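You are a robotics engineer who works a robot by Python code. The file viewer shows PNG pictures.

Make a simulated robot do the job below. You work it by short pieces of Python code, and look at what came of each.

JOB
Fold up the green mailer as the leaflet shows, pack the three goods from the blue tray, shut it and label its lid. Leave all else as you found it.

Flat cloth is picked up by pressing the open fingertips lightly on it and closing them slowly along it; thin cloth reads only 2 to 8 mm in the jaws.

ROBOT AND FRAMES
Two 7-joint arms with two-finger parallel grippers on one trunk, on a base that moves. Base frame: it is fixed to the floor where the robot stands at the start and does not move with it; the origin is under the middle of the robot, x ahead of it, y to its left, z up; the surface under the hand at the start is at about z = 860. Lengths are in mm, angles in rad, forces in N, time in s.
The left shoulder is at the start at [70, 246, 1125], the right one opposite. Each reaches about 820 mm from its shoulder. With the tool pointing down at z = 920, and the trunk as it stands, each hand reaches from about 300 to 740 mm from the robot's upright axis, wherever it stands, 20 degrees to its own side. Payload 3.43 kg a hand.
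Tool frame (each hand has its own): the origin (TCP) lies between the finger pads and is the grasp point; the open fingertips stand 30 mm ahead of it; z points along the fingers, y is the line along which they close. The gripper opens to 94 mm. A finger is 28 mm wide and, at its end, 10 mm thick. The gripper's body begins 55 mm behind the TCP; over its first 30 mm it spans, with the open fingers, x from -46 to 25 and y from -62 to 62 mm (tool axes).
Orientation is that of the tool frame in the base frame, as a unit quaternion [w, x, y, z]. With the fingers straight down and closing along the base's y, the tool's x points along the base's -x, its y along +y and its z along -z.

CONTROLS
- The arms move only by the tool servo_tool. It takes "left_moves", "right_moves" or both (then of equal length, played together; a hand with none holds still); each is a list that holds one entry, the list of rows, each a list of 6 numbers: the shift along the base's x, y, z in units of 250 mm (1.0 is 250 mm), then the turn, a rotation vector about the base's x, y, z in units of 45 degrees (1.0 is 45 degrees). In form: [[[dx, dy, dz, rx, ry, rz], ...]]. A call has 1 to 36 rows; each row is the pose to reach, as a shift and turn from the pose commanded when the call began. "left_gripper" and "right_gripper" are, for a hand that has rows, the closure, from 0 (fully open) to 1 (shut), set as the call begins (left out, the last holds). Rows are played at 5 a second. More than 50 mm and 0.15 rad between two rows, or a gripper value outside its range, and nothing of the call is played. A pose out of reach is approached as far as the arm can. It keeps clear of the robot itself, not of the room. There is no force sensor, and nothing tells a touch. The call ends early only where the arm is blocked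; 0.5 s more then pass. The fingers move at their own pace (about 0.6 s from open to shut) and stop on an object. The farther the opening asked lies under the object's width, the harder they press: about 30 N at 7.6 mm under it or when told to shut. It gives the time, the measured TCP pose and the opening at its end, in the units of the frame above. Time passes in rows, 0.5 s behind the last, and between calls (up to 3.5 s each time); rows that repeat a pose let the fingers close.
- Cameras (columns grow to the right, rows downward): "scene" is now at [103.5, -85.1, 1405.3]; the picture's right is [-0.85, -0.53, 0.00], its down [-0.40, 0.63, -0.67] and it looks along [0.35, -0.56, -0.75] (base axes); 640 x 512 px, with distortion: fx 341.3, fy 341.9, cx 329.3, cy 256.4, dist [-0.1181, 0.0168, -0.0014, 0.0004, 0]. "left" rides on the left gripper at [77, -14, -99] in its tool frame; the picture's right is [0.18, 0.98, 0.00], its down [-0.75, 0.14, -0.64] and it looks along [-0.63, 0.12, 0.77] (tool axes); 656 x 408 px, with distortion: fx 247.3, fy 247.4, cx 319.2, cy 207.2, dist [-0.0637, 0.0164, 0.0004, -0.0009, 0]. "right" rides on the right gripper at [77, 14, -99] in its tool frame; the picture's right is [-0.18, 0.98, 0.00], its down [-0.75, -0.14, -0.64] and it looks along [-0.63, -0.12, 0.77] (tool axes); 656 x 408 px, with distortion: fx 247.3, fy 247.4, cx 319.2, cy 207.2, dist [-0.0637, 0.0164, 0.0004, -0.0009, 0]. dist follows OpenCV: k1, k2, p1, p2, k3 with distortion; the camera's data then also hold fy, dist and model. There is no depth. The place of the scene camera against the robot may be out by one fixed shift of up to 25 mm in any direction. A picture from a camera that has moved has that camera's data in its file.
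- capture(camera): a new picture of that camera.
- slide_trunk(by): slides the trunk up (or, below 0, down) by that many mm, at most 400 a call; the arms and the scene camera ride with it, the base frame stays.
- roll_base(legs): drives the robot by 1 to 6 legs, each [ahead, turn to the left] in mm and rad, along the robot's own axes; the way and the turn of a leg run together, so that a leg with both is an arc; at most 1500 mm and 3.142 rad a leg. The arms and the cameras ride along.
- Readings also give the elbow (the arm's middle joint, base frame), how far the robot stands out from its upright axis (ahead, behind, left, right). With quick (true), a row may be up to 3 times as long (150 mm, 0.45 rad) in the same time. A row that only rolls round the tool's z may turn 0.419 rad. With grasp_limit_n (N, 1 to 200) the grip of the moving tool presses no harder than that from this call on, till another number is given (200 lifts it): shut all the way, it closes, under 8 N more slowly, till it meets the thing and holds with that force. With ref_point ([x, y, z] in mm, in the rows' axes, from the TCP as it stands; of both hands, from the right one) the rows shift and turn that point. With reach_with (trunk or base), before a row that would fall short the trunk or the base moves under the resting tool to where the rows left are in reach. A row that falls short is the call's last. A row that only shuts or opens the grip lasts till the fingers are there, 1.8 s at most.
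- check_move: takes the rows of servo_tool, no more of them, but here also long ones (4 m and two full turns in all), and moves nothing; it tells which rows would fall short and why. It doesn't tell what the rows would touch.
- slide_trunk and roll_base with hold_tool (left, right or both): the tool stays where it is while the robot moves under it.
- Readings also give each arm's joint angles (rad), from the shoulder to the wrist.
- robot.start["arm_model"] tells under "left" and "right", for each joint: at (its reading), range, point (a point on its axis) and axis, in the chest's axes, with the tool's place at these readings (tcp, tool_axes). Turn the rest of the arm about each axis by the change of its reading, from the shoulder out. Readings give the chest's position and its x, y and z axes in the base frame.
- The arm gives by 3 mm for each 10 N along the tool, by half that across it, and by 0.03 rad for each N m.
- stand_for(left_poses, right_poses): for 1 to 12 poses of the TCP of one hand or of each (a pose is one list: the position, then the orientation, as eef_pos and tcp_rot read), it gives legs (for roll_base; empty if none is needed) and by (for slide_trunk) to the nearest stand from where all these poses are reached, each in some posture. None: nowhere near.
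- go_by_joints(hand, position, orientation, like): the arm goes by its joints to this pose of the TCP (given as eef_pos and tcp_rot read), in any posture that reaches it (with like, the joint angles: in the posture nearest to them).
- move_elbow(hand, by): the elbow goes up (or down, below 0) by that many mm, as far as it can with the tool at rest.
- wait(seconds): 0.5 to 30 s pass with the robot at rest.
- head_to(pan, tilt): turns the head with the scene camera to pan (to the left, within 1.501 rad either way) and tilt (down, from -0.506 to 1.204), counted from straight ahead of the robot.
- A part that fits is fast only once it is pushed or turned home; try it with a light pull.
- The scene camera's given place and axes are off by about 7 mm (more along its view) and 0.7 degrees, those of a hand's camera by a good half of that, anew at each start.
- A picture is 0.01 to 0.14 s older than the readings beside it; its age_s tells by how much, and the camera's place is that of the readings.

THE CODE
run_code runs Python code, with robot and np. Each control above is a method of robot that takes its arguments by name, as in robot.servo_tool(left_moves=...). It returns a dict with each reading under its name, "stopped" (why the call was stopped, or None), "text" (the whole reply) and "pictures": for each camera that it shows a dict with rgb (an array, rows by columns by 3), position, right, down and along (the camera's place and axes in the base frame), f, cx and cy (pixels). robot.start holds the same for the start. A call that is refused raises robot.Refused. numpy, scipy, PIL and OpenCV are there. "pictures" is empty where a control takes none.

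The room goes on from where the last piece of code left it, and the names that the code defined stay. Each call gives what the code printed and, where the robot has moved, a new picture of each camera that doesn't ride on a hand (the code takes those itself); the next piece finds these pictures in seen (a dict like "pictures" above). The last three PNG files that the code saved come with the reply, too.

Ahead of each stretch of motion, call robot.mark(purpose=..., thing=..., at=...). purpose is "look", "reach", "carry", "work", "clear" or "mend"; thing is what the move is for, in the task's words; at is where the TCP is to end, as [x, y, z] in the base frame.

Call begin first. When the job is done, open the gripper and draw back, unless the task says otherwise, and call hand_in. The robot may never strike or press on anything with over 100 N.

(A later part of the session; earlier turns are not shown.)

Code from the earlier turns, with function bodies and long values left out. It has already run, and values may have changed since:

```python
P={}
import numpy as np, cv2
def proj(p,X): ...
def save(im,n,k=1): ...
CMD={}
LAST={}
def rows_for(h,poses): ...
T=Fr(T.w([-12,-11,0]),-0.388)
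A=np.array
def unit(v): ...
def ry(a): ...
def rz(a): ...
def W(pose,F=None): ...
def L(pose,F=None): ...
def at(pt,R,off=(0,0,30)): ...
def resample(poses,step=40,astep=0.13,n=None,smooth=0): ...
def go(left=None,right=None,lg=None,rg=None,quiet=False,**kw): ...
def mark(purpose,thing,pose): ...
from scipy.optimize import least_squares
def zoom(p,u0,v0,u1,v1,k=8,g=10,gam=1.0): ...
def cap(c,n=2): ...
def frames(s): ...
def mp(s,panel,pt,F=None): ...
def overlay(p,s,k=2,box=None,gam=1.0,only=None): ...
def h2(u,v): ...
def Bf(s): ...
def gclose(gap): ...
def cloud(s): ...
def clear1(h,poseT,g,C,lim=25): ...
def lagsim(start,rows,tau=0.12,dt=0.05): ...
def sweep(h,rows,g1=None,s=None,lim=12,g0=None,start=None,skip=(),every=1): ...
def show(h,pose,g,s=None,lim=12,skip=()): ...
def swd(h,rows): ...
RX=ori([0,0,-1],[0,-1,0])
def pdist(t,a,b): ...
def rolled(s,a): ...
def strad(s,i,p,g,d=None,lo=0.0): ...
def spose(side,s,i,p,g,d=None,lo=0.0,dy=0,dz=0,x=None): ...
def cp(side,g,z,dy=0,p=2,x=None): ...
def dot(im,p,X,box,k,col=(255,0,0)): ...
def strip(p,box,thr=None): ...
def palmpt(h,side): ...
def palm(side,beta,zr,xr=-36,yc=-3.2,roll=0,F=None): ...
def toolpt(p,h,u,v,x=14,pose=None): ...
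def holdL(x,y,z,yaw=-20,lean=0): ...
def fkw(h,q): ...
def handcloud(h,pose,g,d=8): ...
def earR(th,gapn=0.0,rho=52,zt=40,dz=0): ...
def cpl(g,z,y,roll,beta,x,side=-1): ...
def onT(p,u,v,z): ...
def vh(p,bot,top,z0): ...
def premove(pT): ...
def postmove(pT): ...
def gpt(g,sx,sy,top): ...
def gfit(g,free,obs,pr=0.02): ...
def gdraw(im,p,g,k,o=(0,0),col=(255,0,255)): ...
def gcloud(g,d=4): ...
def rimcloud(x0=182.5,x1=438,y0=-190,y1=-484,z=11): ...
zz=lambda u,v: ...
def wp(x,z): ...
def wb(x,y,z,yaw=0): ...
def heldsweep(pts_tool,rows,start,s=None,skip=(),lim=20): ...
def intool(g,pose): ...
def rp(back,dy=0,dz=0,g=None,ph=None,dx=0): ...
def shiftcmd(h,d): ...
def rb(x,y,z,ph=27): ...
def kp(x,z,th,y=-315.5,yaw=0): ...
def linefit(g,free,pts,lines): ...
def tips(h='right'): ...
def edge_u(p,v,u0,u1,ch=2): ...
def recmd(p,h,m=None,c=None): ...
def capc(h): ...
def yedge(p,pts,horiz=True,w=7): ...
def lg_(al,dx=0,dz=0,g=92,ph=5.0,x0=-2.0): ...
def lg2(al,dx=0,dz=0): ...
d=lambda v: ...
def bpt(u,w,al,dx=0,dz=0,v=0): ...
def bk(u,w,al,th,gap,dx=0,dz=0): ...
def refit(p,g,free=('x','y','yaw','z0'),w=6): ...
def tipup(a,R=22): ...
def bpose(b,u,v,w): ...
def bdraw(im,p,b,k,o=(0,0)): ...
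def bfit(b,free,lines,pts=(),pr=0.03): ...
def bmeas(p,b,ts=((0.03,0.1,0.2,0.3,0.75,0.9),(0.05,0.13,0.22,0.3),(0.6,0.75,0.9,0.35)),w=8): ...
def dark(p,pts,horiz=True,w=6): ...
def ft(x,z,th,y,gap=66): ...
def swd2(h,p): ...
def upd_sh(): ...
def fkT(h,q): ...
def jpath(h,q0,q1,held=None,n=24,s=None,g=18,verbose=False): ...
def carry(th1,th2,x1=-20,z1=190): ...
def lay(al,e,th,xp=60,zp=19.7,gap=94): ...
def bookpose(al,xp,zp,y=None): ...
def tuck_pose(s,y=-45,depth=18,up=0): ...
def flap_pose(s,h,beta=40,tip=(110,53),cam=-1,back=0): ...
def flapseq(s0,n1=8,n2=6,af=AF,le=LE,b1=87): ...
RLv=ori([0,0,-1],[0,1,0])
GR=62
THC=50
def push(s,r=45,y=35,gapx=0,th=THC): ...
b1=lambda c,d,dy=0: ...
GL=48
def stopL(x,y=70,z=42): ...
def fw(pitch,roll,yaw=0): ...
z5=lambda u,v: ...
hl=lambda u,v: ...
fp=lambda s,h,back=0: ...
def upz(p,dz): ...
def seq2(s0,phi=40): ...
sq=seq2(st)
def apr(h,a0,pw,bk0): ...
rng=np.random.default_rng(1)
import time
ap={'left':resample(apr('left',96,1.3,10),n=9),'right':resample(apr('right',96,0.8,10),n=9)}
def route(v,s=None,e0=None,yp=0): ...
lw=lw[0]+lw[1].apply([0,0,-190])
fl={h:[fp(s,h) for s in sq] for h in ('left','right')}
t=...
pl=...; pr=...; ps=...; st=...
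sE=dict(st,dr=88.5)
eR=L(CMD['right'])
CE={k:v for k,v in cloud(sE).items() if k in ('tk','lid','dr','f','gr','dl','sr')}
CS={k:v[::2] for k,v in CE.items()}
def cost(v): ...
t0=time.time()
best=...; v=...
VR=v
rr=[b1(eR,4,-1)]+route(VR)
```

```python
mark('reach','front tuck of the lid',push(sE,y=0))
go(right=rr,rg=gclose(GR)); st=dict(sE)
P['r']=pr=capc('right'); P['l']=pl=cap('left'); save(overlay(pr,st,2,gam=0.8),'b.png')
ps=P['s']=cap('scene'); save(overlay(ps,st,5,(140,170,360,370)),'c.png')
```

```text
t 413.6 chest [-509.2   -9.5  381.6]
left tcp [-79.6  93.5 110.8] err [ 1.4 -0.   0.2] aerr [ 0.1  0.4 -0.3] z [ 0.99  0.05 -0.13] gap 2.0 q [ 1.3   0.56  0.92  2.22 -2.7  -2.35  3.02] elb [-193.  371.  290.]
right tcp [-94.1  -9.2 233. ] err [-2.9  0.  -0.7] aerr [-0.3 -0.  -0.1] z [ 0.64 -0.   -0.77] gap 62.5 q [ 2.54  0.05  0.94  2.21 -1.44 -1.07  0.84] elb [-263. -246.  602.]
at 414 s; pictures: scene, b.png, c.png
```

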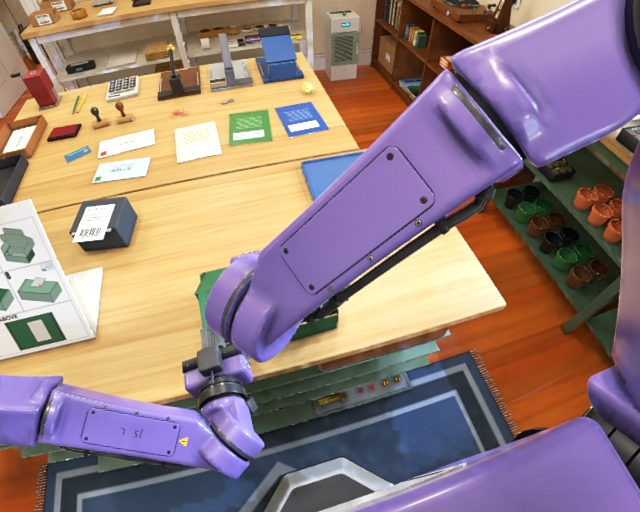

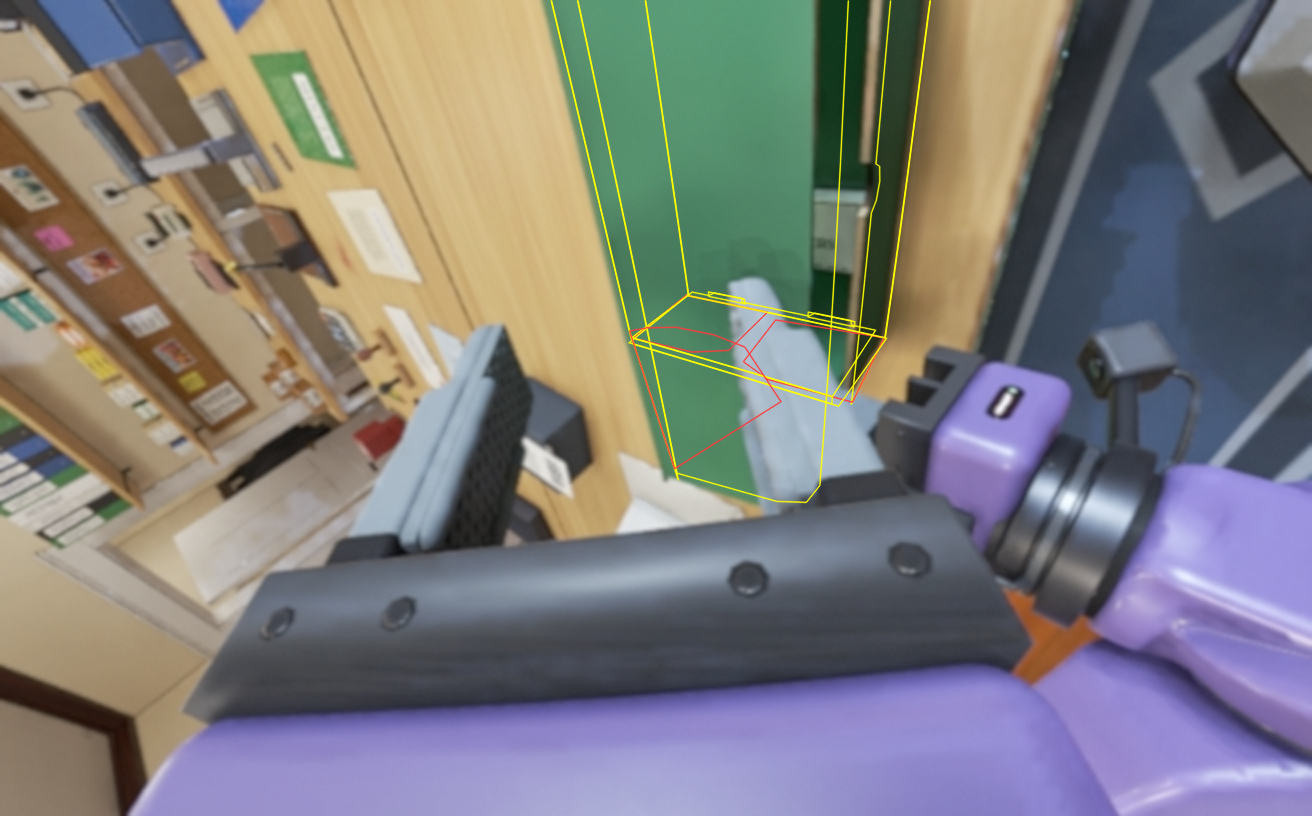

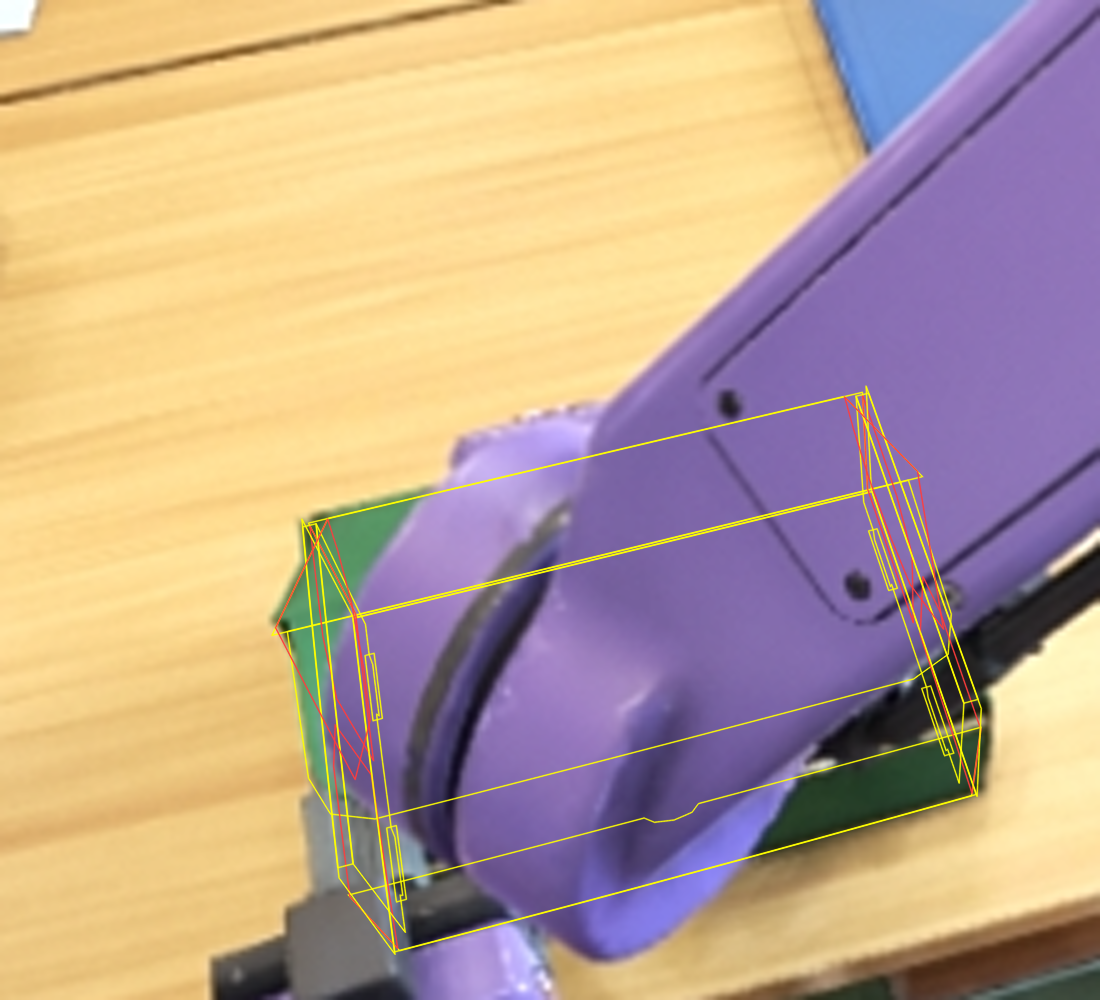

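```python
def sfit(s,free,lines,pts=(),pr_=0.02):
    def f(v):
        t=dict(s); t.update(zip(free,v)); F=frames(t); o=[proj(p_,T.w(mp(t,pn,pt,F)))-uv for p_,pn,pt,uv in pts]
        for p_,pn,a,c,uvs in lines:
            Z=proj(p_,T.w(np.linspace(mp(t,pn,a,F),mp(t,pn,c,F),160))); Z=Z[np.isfinite(Z).all(1)]
            for uv in uvs:
                i=min(np.argmin(np.linalg.norm(Z-uv,axis=1)),len(Z)-2); d=unit(Z[i+1]-Z[i]); e=A(uv)-Z[i]; o.append([d[0]*e[1]-d[1]*e[0]])
        return np.r_[np.concatenate(o),pr_*(v-[s[k] for k in free])]
    r=least_squares(f,[float(s[k]) for k in free],diff_step=1e-4); t=dict(s); t.update(zip(free,map(float,r.x)))
    print({k:round(t[k],1) for k in free},'res',r.fun[:-len(free)].round(1)); return t
save(zoom(pr,260,0,480,260,5,10,0.6),'a.png')
```

```text
at 414 s; pictures: a.png
```

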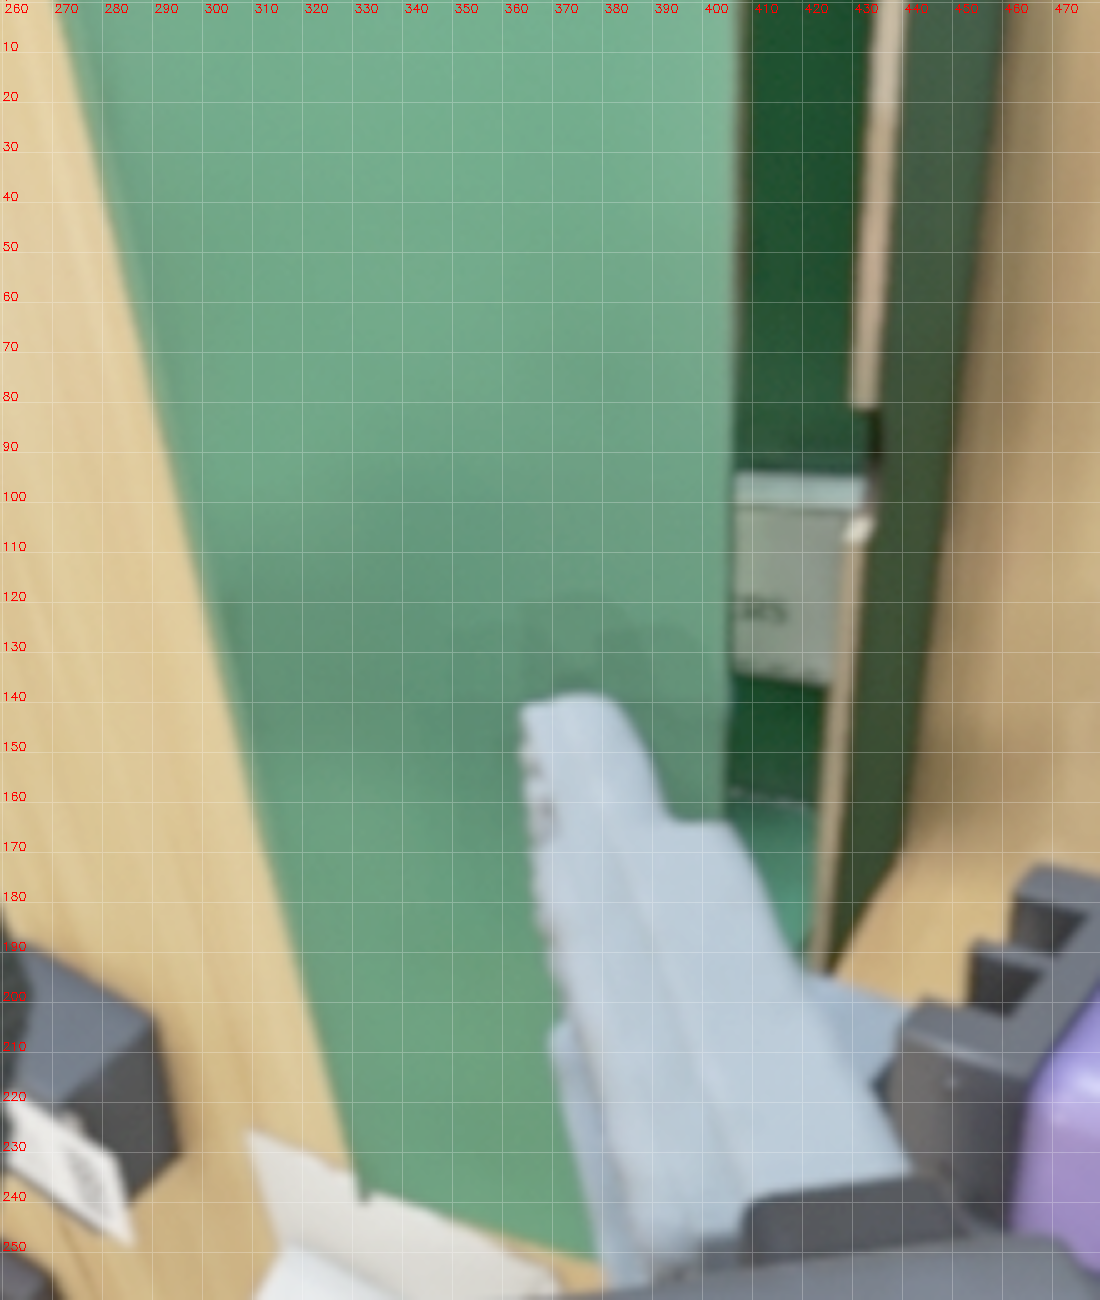

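```python
lines=[(pr,'tk',(68,-86,0.5),(68,86,0.5),[(407.5,5),(406.8,60),(405.5,130),(404.8,155)]),
(pr,'lid',(154,-109,-1.5),(154,109,-1.5),[(279,10),(283,33),(313,175),(322,205)]),
(pr,'lid',(0,-109,-1.5),(0,109,-1.5),[(271.5,3),(279.5,38),(289,75)]),
(pr,'f',(-74,-117),(-74,117),[(437.5,5),(433,70),(429.5,115),(424.5,190)]),
(pr,'f',(0,-117,-1.5),(0,117,-1.5),[(461.5,3),(455,60),(447,120),(440,168)])]
pts=[(pr,'lid',(154,109,-1),(332,240)),(pr,'f',(-74,-10),(432.5,81)),(pr,'f',(-74,10),(430,108))]
s4=sfit(st,['x','y','yaw','lid','tk','f'],lines,pts)
s5=sfit(st,['x','y','yaw','z','lid','tk','f'],lines,pts)
save(overlay(pr,s4,2,gam=0.8),'b.png')
for s in (st,s4,s5): print(mp(s,'lid',(0,0)).round(1),mp(s,'lid',(154,0)).round(1),mp(s,'tk',(68,0)).round(1),mp(s,'f',(-74,20)).round(1))
```

```text
{'x': -4.2, 'y': -8.0, 'yaw': 0.2, 'lid': 48.7, 'tk': 50.5, 'f': 84.6} res [-0.2 -0.5 -0.2  1.4  0.3 -1.3  0.3  0.1 -0.2 -0.2 -2.1 -0.6  3.   1.1
  0.3  0.9  0.5  0.8  0.3  0.1 -1.8 -0.1 -0.6 -0.2  0.2]
{'x': -4.9, 'y': -8.9, 'yaw': 0.1, 'z': 1.7, 'lid': 49.0, 'tk': 48.1, 'f': 84.7} res [-0.3  0.1 -0.2  1.2  0.3 -1.3  0.4  0.1 -0.3 -0.4 -1.9 -0.5  2.9  1.
 -0.3  0.3 -0.2  1.   0.3  0.  -2.   0.3 -0.3 -0.1  0.2]
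[70.8 -8.5 76.5] [-47.2  -9.  175.5] [-114.1   -9.3  163.4] [-94.3  10.8  76.1]
[74.6 -7.7 76.5] [-41.4  -8.2 177.8] [-108.4   -8.4  166.7] [-90.2  11.7  76.2]
[73.9 -8.7 78.2] [-42.5  -9.  178.9] [-110.    -9.1  170.4] [-90.7  10.9  77.8]
at 414 s; pictures: b.png
```

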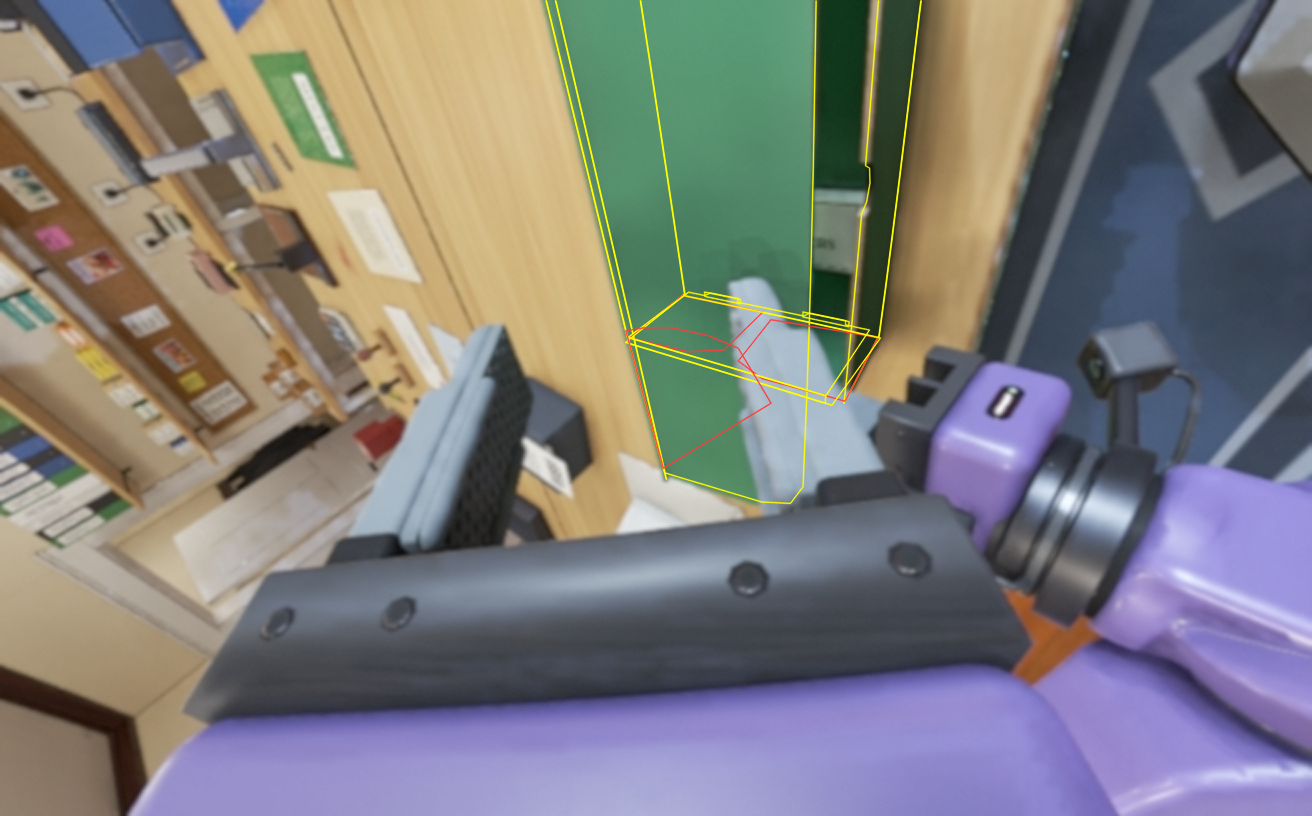

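```python
sRt=dict(s4,x=-4.5,y=-8.5,lid=48.9,tk=49.5); RC=42
pre=[push(sRt,RC,0,gapx=7),push(sRt,RC,0,gapx=0),push(dict(sRt,tk=56),RC,0),push(dict(sRt,tk=62),RC,0)]
st=dict(sRt,x=-7,tk=62,dl=88.5); B=Bf(st)
RL8=ry(-8)*RLv; print(RL8.apply([0,0,1]),RL8.apply([0,1,0]))
def stopL(x,y=48,z=77): return W(at([x,y,z],RL8,(0,-(GL/2+14),-8)),B)
cl=L(CMD['left'])
wayL=[b1(cl,28,4),W((A([-112,165,122]),fw(10,18,14))),W((A([-15,212,122]),fw(35,50,8))),W((A([118,190,105]),fw(68,85,0))),stopL(96,100,82),stopL(91,48)]
rL=[b1(cl,4,1),b1(cl,28,4)]+resample(wayL,smooth=1)
sweep('left',rL,g0=14,g1=GL,lim=22); print(swd('left',rL))
print(robot.check_move(left_moves=[rows_for('left',[CMD['left']]*4+rL+[stopL(81)])],right_moves=[rows_for('right',pre+[pre[-1]]*(len(rL)+1))])['text'])
```

```text
[ 0.1391731   0.         -0.99026807] [0.99026807 0.         0.1391731 ]
left 22 rows: f+/dl -0.7[0.2], f-/dl 10.8[4.8], body/tk 11.6[8.2], f-/lid 12.2[25.0], f-/b 12.2[25.0], f-/sl 13.4[20.8], f+/gl 13.5[0.2], f+/sl 13.5[0.2], f+/il 13.9[0.2], f-/ebl 15.3[21.5], f-/gl 16.0[5.0], f+/efl 16.5[0.2], f-/il 16.6[4.8], f-/efl 20.0[5.0], f+/f 20.5[0.2], f-/f 20.7[5.0], body/lid 21.3[25.0], body/dl 22.0[11.8], f-/tk 22.0[1.8]
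[328, 314, 304, 295, 288, 282, 280, 281, 287, 298, 313, 331, 352, 376, 402, 430, 460, 491, 522, 549, 572, 581]
every row is in reach
at 414 s; pictures: scene
```

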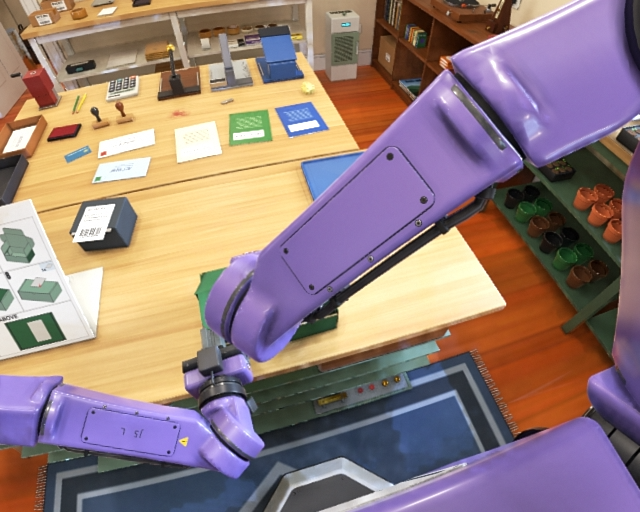

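```python
mark('work','front tuck of the lid',pre[-1])
go(right=pre,quiet=True)
P['r0']=capc('right')
mark('reach','back wall of the green mailer',stopL(81))
go(left=rL,lg=gclose(GL))
P['r']=pr=capc('right'); P['l']=pl=capc('left'); save(np.vstack([overlay(pr,dict(sRt,tk=62),2,gam=0.8),overlay(pl,st,2,gam=0.7)]),'b.png')
```

```text
t 420.0 chest [-509.7   -8.8  380.6]
left tcp [122.   40.9  77.3] err [-0.5  0.9  2.9] aerr [ 0.1  0.1 -0.1] z [ 0.14  0.   -0.99] gap 47.7 q [ 1.78 -0.02  0.68  0.96 -0.6  -1.09 -0.55] elb [-152.  209.  408.]
right tcp [-77.9  -9.7 208.5] err [ 0.4 -0.9 -0.6] aerr [-0.2  0.   0. ] z [ 0.64  0.   -0.77] gap 62.2 q [ 2.46  0.02  0.89  2.17 -1.53 -1.05  0.87] elb [-245. -240.  587.]
at 420 s; pictures: scene, b.png
```

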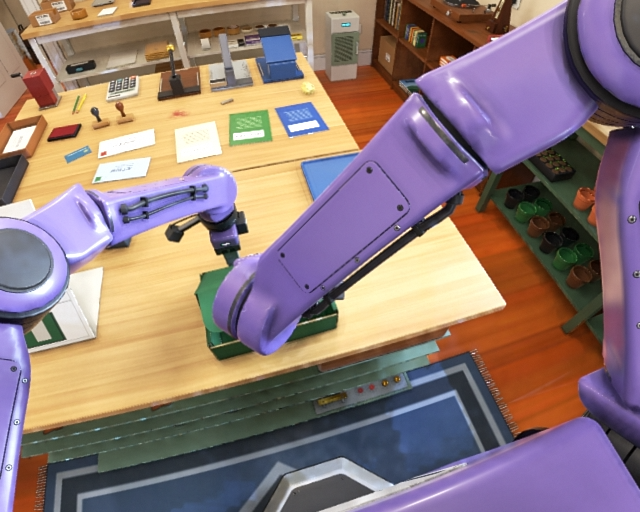

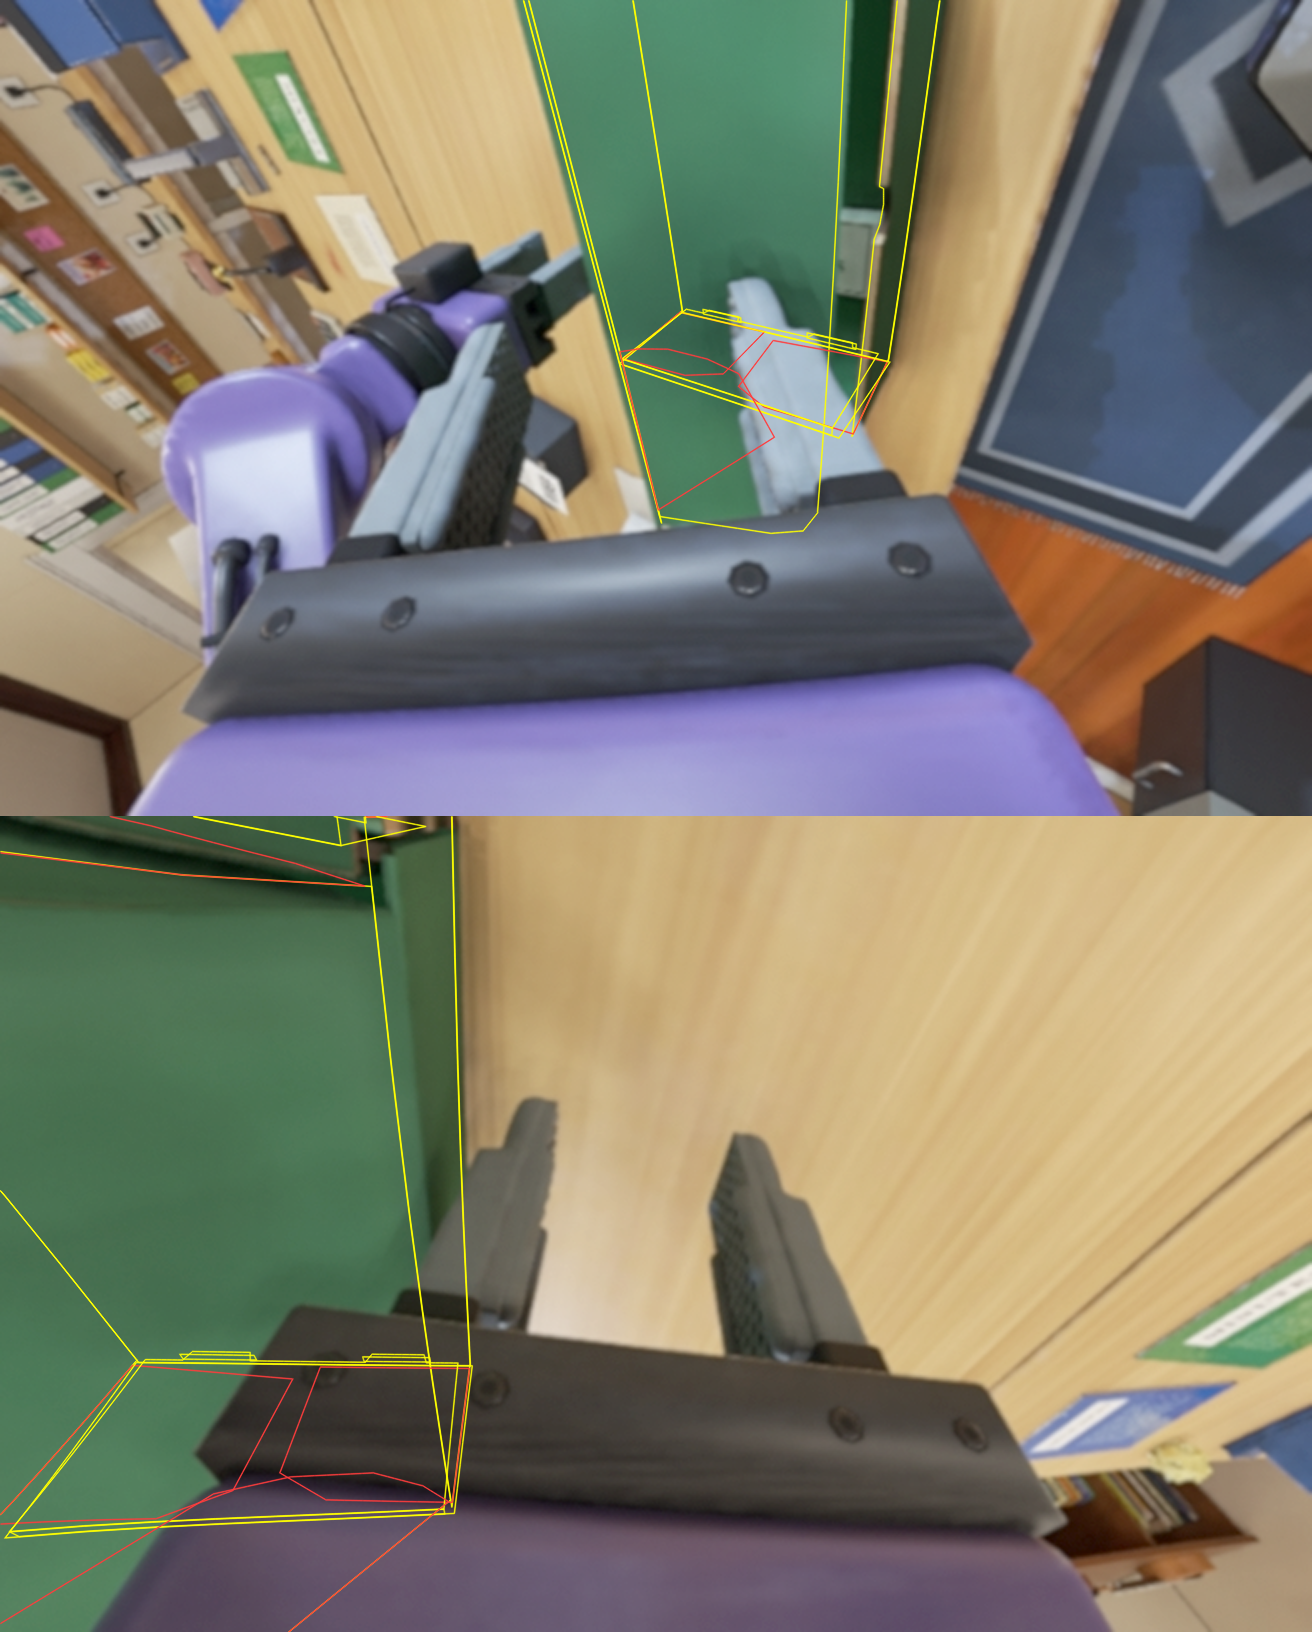

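```python
save(np.hstack([zoom(pl,160,0,300,240,4,10,0.6),zoom(pr,340,0,480,240,4,10,0.6)]),'a.png')
```

```text
at 420 s; pictures: a.png
```

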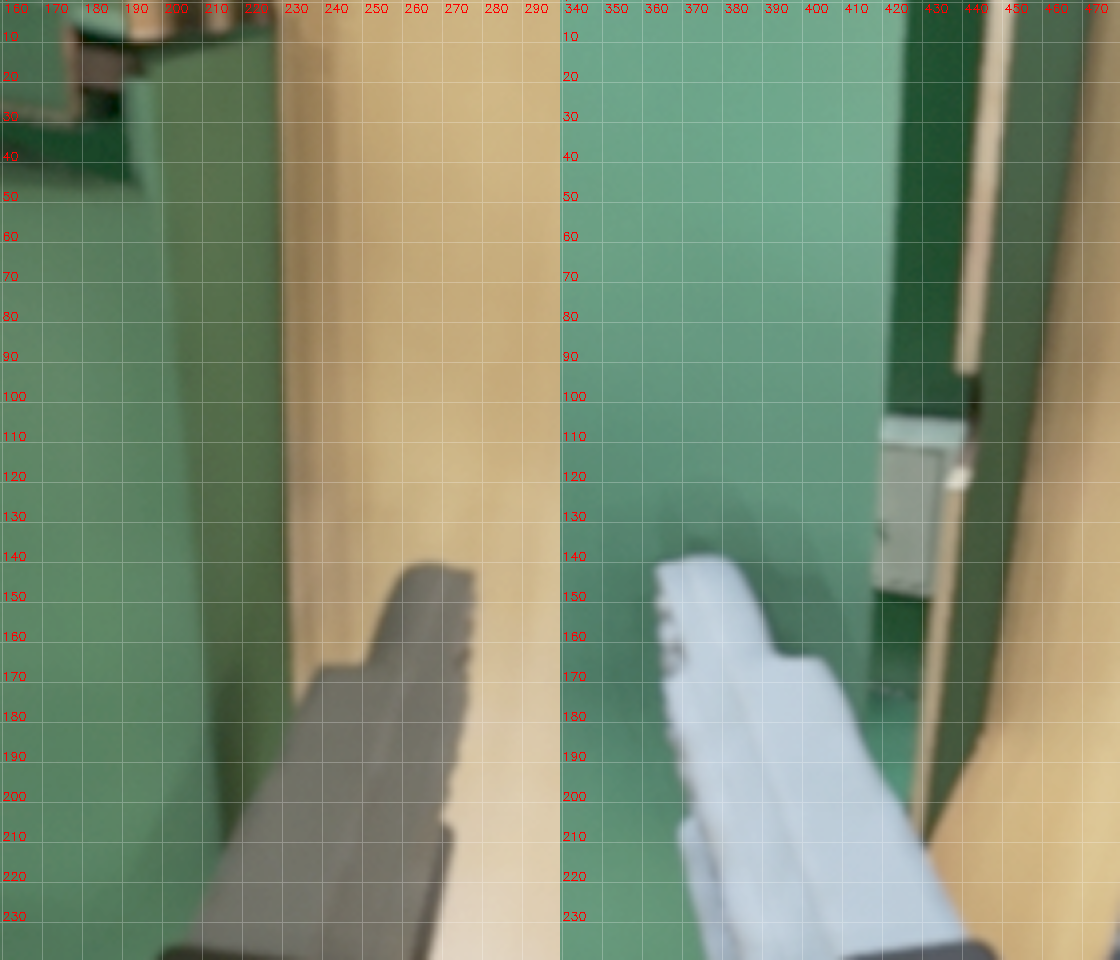

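```python
for uv in ((200,55),(207,110),(213,190)): print('hinge outer',onT(pl,*uv,77.5).round(1))
for uv in ((228,15),(230,80),(232,160)): print('foot',onT(pl,*uv,2).round(1))
c=L(CMD['left']); print('finger outer face',(c[0]+c[1].apply([0,-(GL/2+14),-8])).round(1), 'seen', [toolpt(pl,'left',u,v,14,CMD['left']) for u,v in ((238,167),(216,207),(260,143),(277,143))])
lines=[(pr,'tk',(68,-86,0.5),(68,86,0.5),[(426,5),(423.5,60),(420,105),(416.5,165)]),
(pr,'lid',(154,-109,-1.5),(154,109,-1.5),[h2(516,5),h2(553,130),h2(590,265),h2(630,430)]),
(pr,'f',(-74,-117),(-74,117),[(449.5,5),(443,70),(437,130),(429.5,200)]),
(pr,'f',(0,-117,-1.5),(0,117,-1.5),[(472.5,5),(465,60),(455.5,120),(446,180)])]
pts=[(pr,'f',(-74,-10),(441,93)),(pr,'f',(-74,10),(438.5,121))]
s6=sfit(dict(sRt,tk=62,b=87,lid=52),['x','y','yaw','lid','tk','f'],lines,pts)
print(mp(s6,'lid',(0,0)).round(1),mp(s6,'lid',(154,0)).round(1),mp(s6,'tk',(68,0)).round(1),mp(s6,'f',(-74,20)).round(1))
c=L(CMD['right']); Fi=np.linalg.inv(frames(s6)['tk']); print([ (Fi@np.r_[c[0]+c[1].apply([0,GR/2+d,30]),1])[:3].round(1) for d in (0,9)])
```

```text
hinge outer [75.2 96.3 77.5]
hinge outer [76.1 79.8 77.5]
hinge outer [75.8 45.8 77.5]
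foot [ 72.6 102.1   2. ]
foot [73.2 70.1  2. ]
foot [73.5 15.5  2. ]
finger outer face [83.8 39.8 77. ] seen [array([ 14. , -37.3,  -1.5]), array([ 14. , -38.1, -28.4]), array([ 14. , -32.6,  23.6]), array([ 14. , -24.3,  26.9])]
{'x': -7.1, 'y': -8.4, 'yaw': -0.1, 'lid': 52.7, 'tk': 61.3, 'f': 85.7} res [-0.1  0.8 -0.4 -1.  -2.  -2.2 -1.2 -1.5  3.4  1.4  0.6  2.2  0.7  0.5
 -0.1 -1.   2.   1.1  1.2  0.7]
[75.8 -8.5 76.4] [-41.7  -8.3 176. ] [-105.2   -8.2  151.6] [-91.7  11.8  76.3]
[array([41.8, -0.5, -5.6]), array([50.3, -0.6, -2.6])]
at 420 s; pictures: none, as the robot has not moved
```

```python
s7=dict(s6,b=87.6,yaw=0.1,dl=88.5,dr=88.5); st=dict(s7); B=Bf(st)
def S(phi,tk): return dict(s7,lid=180-s7['b']-phi,tk=tk)
PT=[(40,64),(39.5,72),(38,81),(36,90),(33.5,97),(30.5,101),(27.5,102.5),(24.5,102.5),(21.5,102),(19,100.5)]
rP=[push(S(*q),RC,0) for q in PT]
for q,p_ in zip(PT,rP): print(q,mp(S(*q),'tk',(68,0)).round(),L(p_)[0].round(),end=' '); show('right',p_,GR,S(*q),lim=20)
c=L(CMD['left']); lstop=W((c[0]+[-7.3,0,-5],c[1]))
t=robot.check_move(left_moves=[rows_for('left',[lstop]*len(rP))],right_moves=[rows_for('right',rP)])['text']; print(t)
if 'every row' in t:
    mark('work','front tuck of the lid',rP[-1])
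    go(left=[lstop]*len(rP),right=rP); st=S(*PT[-1])
    P['r']=pr=capc('right'); P['l']=pl=capc('left'); save(np.vstack([overlay(pr,st,2,gam=0.7),overlay(pl,st,2,gam=0.7)]),'b.png')
```

```text
(40, 64) [-105.   -9.  148.] [-78.  -8. 205.] f+/tk 1.9
(39.5, 72) [-101.   -9.  138.] [-76.  -8. 197.] f+/tk 2.1
(38, 81) [-96.  -9. 125.] [-73.  -8. 186.] f+/tk 2.3, f-/lid 19.6, f-/tk 20.0
(36, 90) [-90.  -9. 112.] [-71.  -8. 177.] f+/tk 2.6, f-/lid 18.4
(33.5, 97) [-84.  -8. 101.] [-69.  -8. 167.] f+/tk 2.7, f-/lid 18.0
(30.5, 101) [-80.  -8.  90.] [-68.  -8. 158.] f+/tk 2.5, f-/lid 17.3
(27.5, 102.5) [-79.  -8.  82.] [-69.  -8. 150.] f+/tk 2.5, f-/lid 16.4
(24.5, 102.5) [-79.  -8.  74.] [-71.  -8. 142.] f+/tk 2.4, f-/lid 15.1, f+/f 19.4
(21.5, 102) [-80.  -8.  66.] [-72.  -8. 135.] f+/tk 2.4, f+/f 12.0, f-/lid 13.7
(19, 100.5) [-81.  -8.  59.] [-74.  -8. 128.] f+/tk 2.4, f+/f 6.2, f-/lid 12.2
every row is in reach
t 422.5 chest [-511.5   -9.2  379.7]
left tcp [116.5  40.   70.7] err [1.2 0.  1.3] aerr [-0.   0.1 -0.1] z [ 0.14 -0.   -0.99] gap 47.2 q [ 1.79 -0.02  0.67  1.   -0.61 -1.06 -0.53] elb [-149.  209.  416.]
right tcp [-74.9 -10.3 127.7] err [-1.4 -1.8 -0.4] aerr [-0.1  0.2  0.3] z [ 0.64  0.   -0.77] gap 62.9 q [ 2.27 -0.12  0.77  2.1  -1.77 -1.04  1.09] elb [-210. -202.  544.]
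at 423 s; pictures: scene, b.png
```

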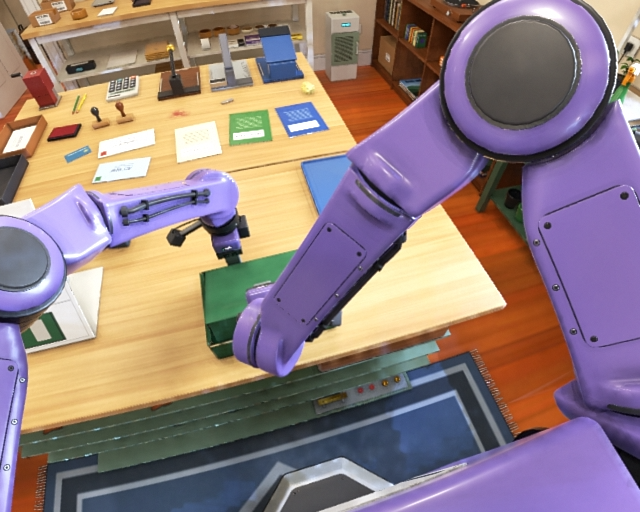

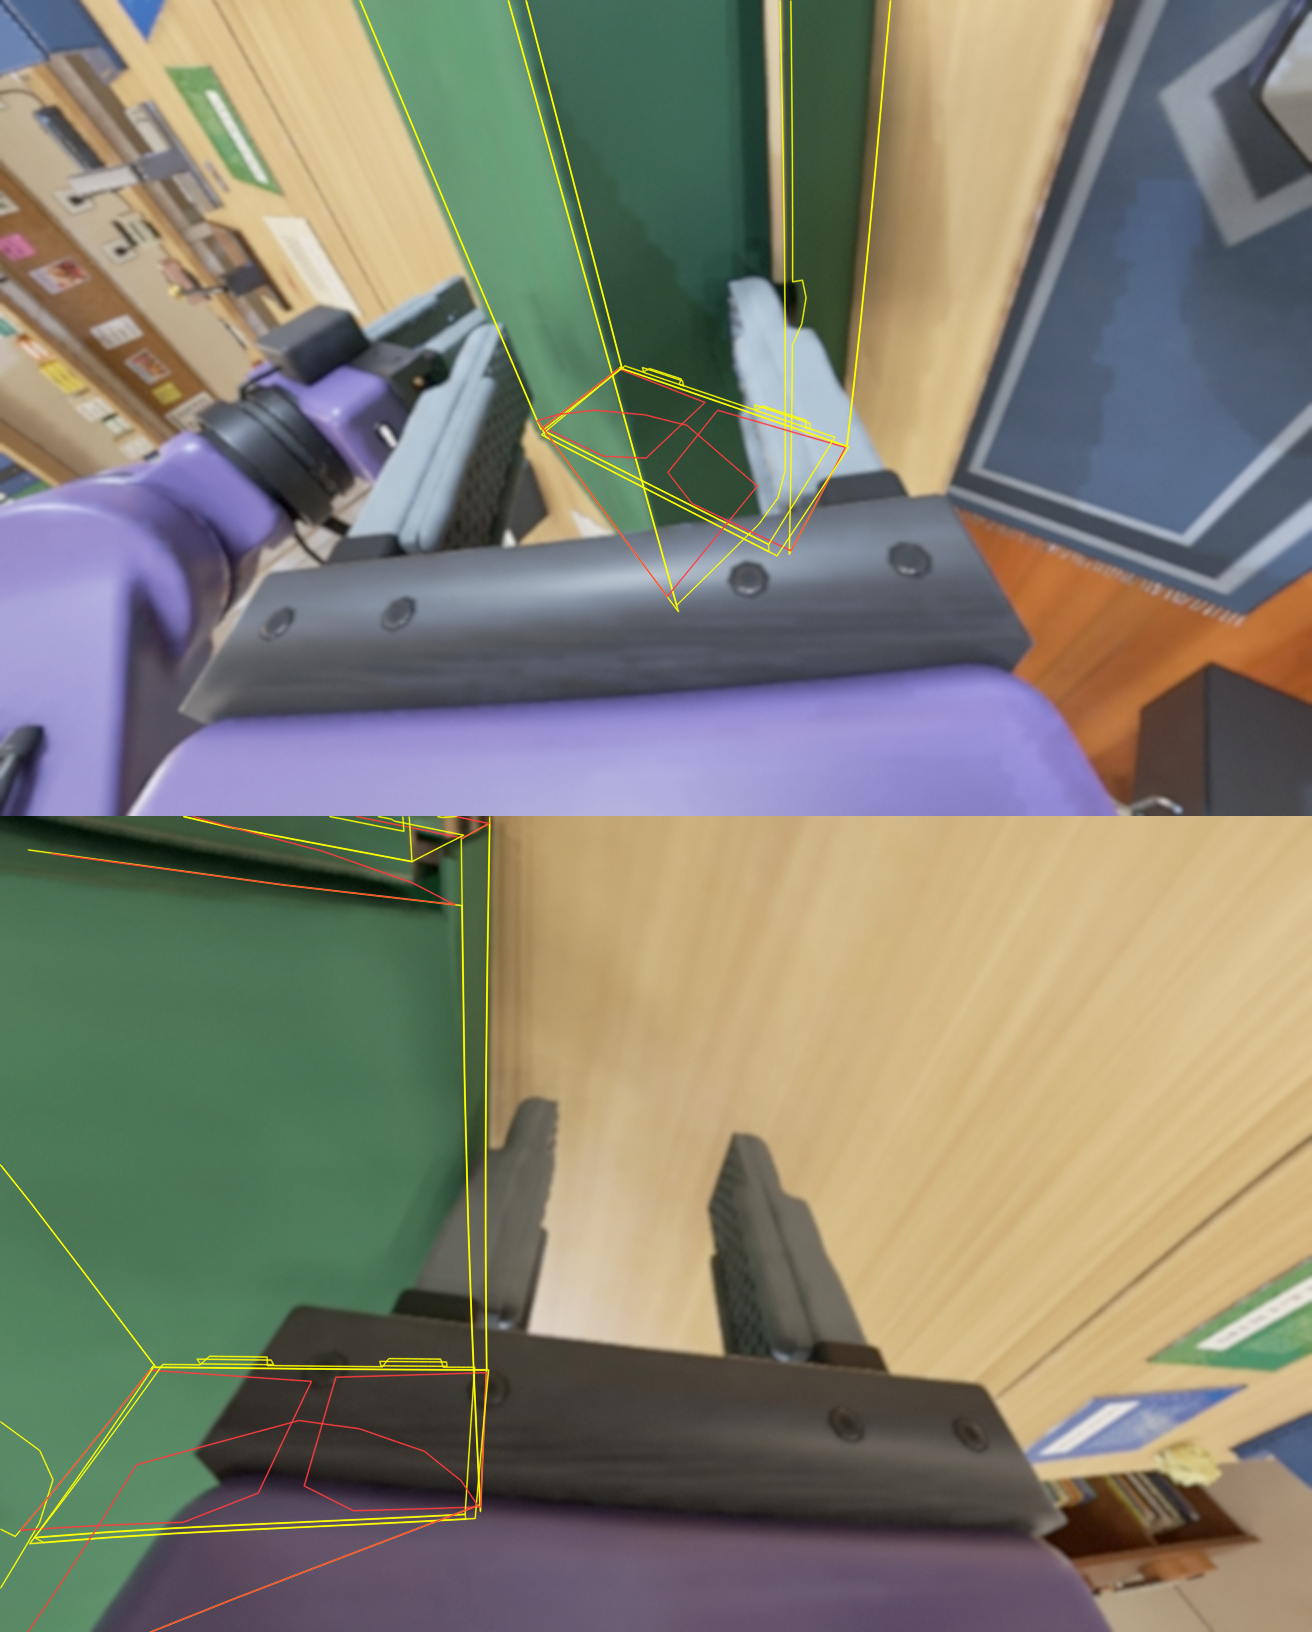

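```python
Rp=rz(0.1)*ry(-(90-THC))*RX
def upper(x,z): return W(at([x,-8.5,z],Rp,(0,-GR/2,30)))
c=L(CMD['right']); print(c[0]+c[1].apply([0,-GR/2,30]))
hx=75.0
rows=[upper(-41,125.5),upper(-51,124)]+[upper(hx-133.5*np.cos(np.radians(a))+1.5*np.sin(np.radians(a)),76.4+1.5+133.5*np.sin(np.radians(a))) for a in (17,13,9,5,2,0,-1.3)]
for p_,q in zip(rows,[(19.5,94),(19.5,90),(17,89),(13,87),(9,86),(5,86),(2,86),(0,86),(-1.3,86)]): show('right',p_,GR,S(*q),lim=14)
t=robot.check_move(right_moves=[rows_for('right',rows)])['text']; print(t)
if 'every row' in t:
    mark('work','lid of the green mailer',rows[-1])
    go(right=rows); st=S(-1,86)
    P['r']=pr=capc('right'); P['l']=pl=capc('left'); save(np.vstack([overlay(pr,st,2,gam=0.7,only=('lid','f','sl','sr')),overlay(pl,st,2,gam=0.7,only=('lid','b','sl','sr'))]),'b.png')
```

```text
[-30.52697957  -8.39833392 125.06412205]
f+/f 6.1, f+/tk 7.3, f-/lid 8.2
f-/lid 3.3, f+/f 11.4, f-/tk 12.2, f+/tk 13.1
f-/lid 2.7, f+/f 8.8, f-/tk 12.5, f+/tk 13.4
f-/lid 2.7, f+/f 11.7, f-/tk 13.6
f-/lid 2.8
f-/lid 2.8
f-/lid 2.9
f-/lid 2.9
f-/lid 2.9
every row is in reach
t 424.8 chest [-511.1   -9.1  379.7]
left tcp [116.7  40.   70.3] err [1.4 0.  0.9] aerr [-0.1  0.  -0.1] z [ 0.14 -0.   -0.99] gap 47.5 q [ 1.79 -0.02  0.67  1.   -0.62 -1.06 -0.53] elb [-152.  209.  413.]
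right tcp [-100.7  -10.3   78.6] err [ 0.8 -1.7  0.7] aerr [-0.1 -0.2  0.3] z [ 0.65  0.   -0.76] gap 62.9 q [ 2.11 -0.18  0.74  2.1  -1.88 -1.18  1.28] elb [-193. -190.  497.]
at 425 s; pictures: scene, b.png
```

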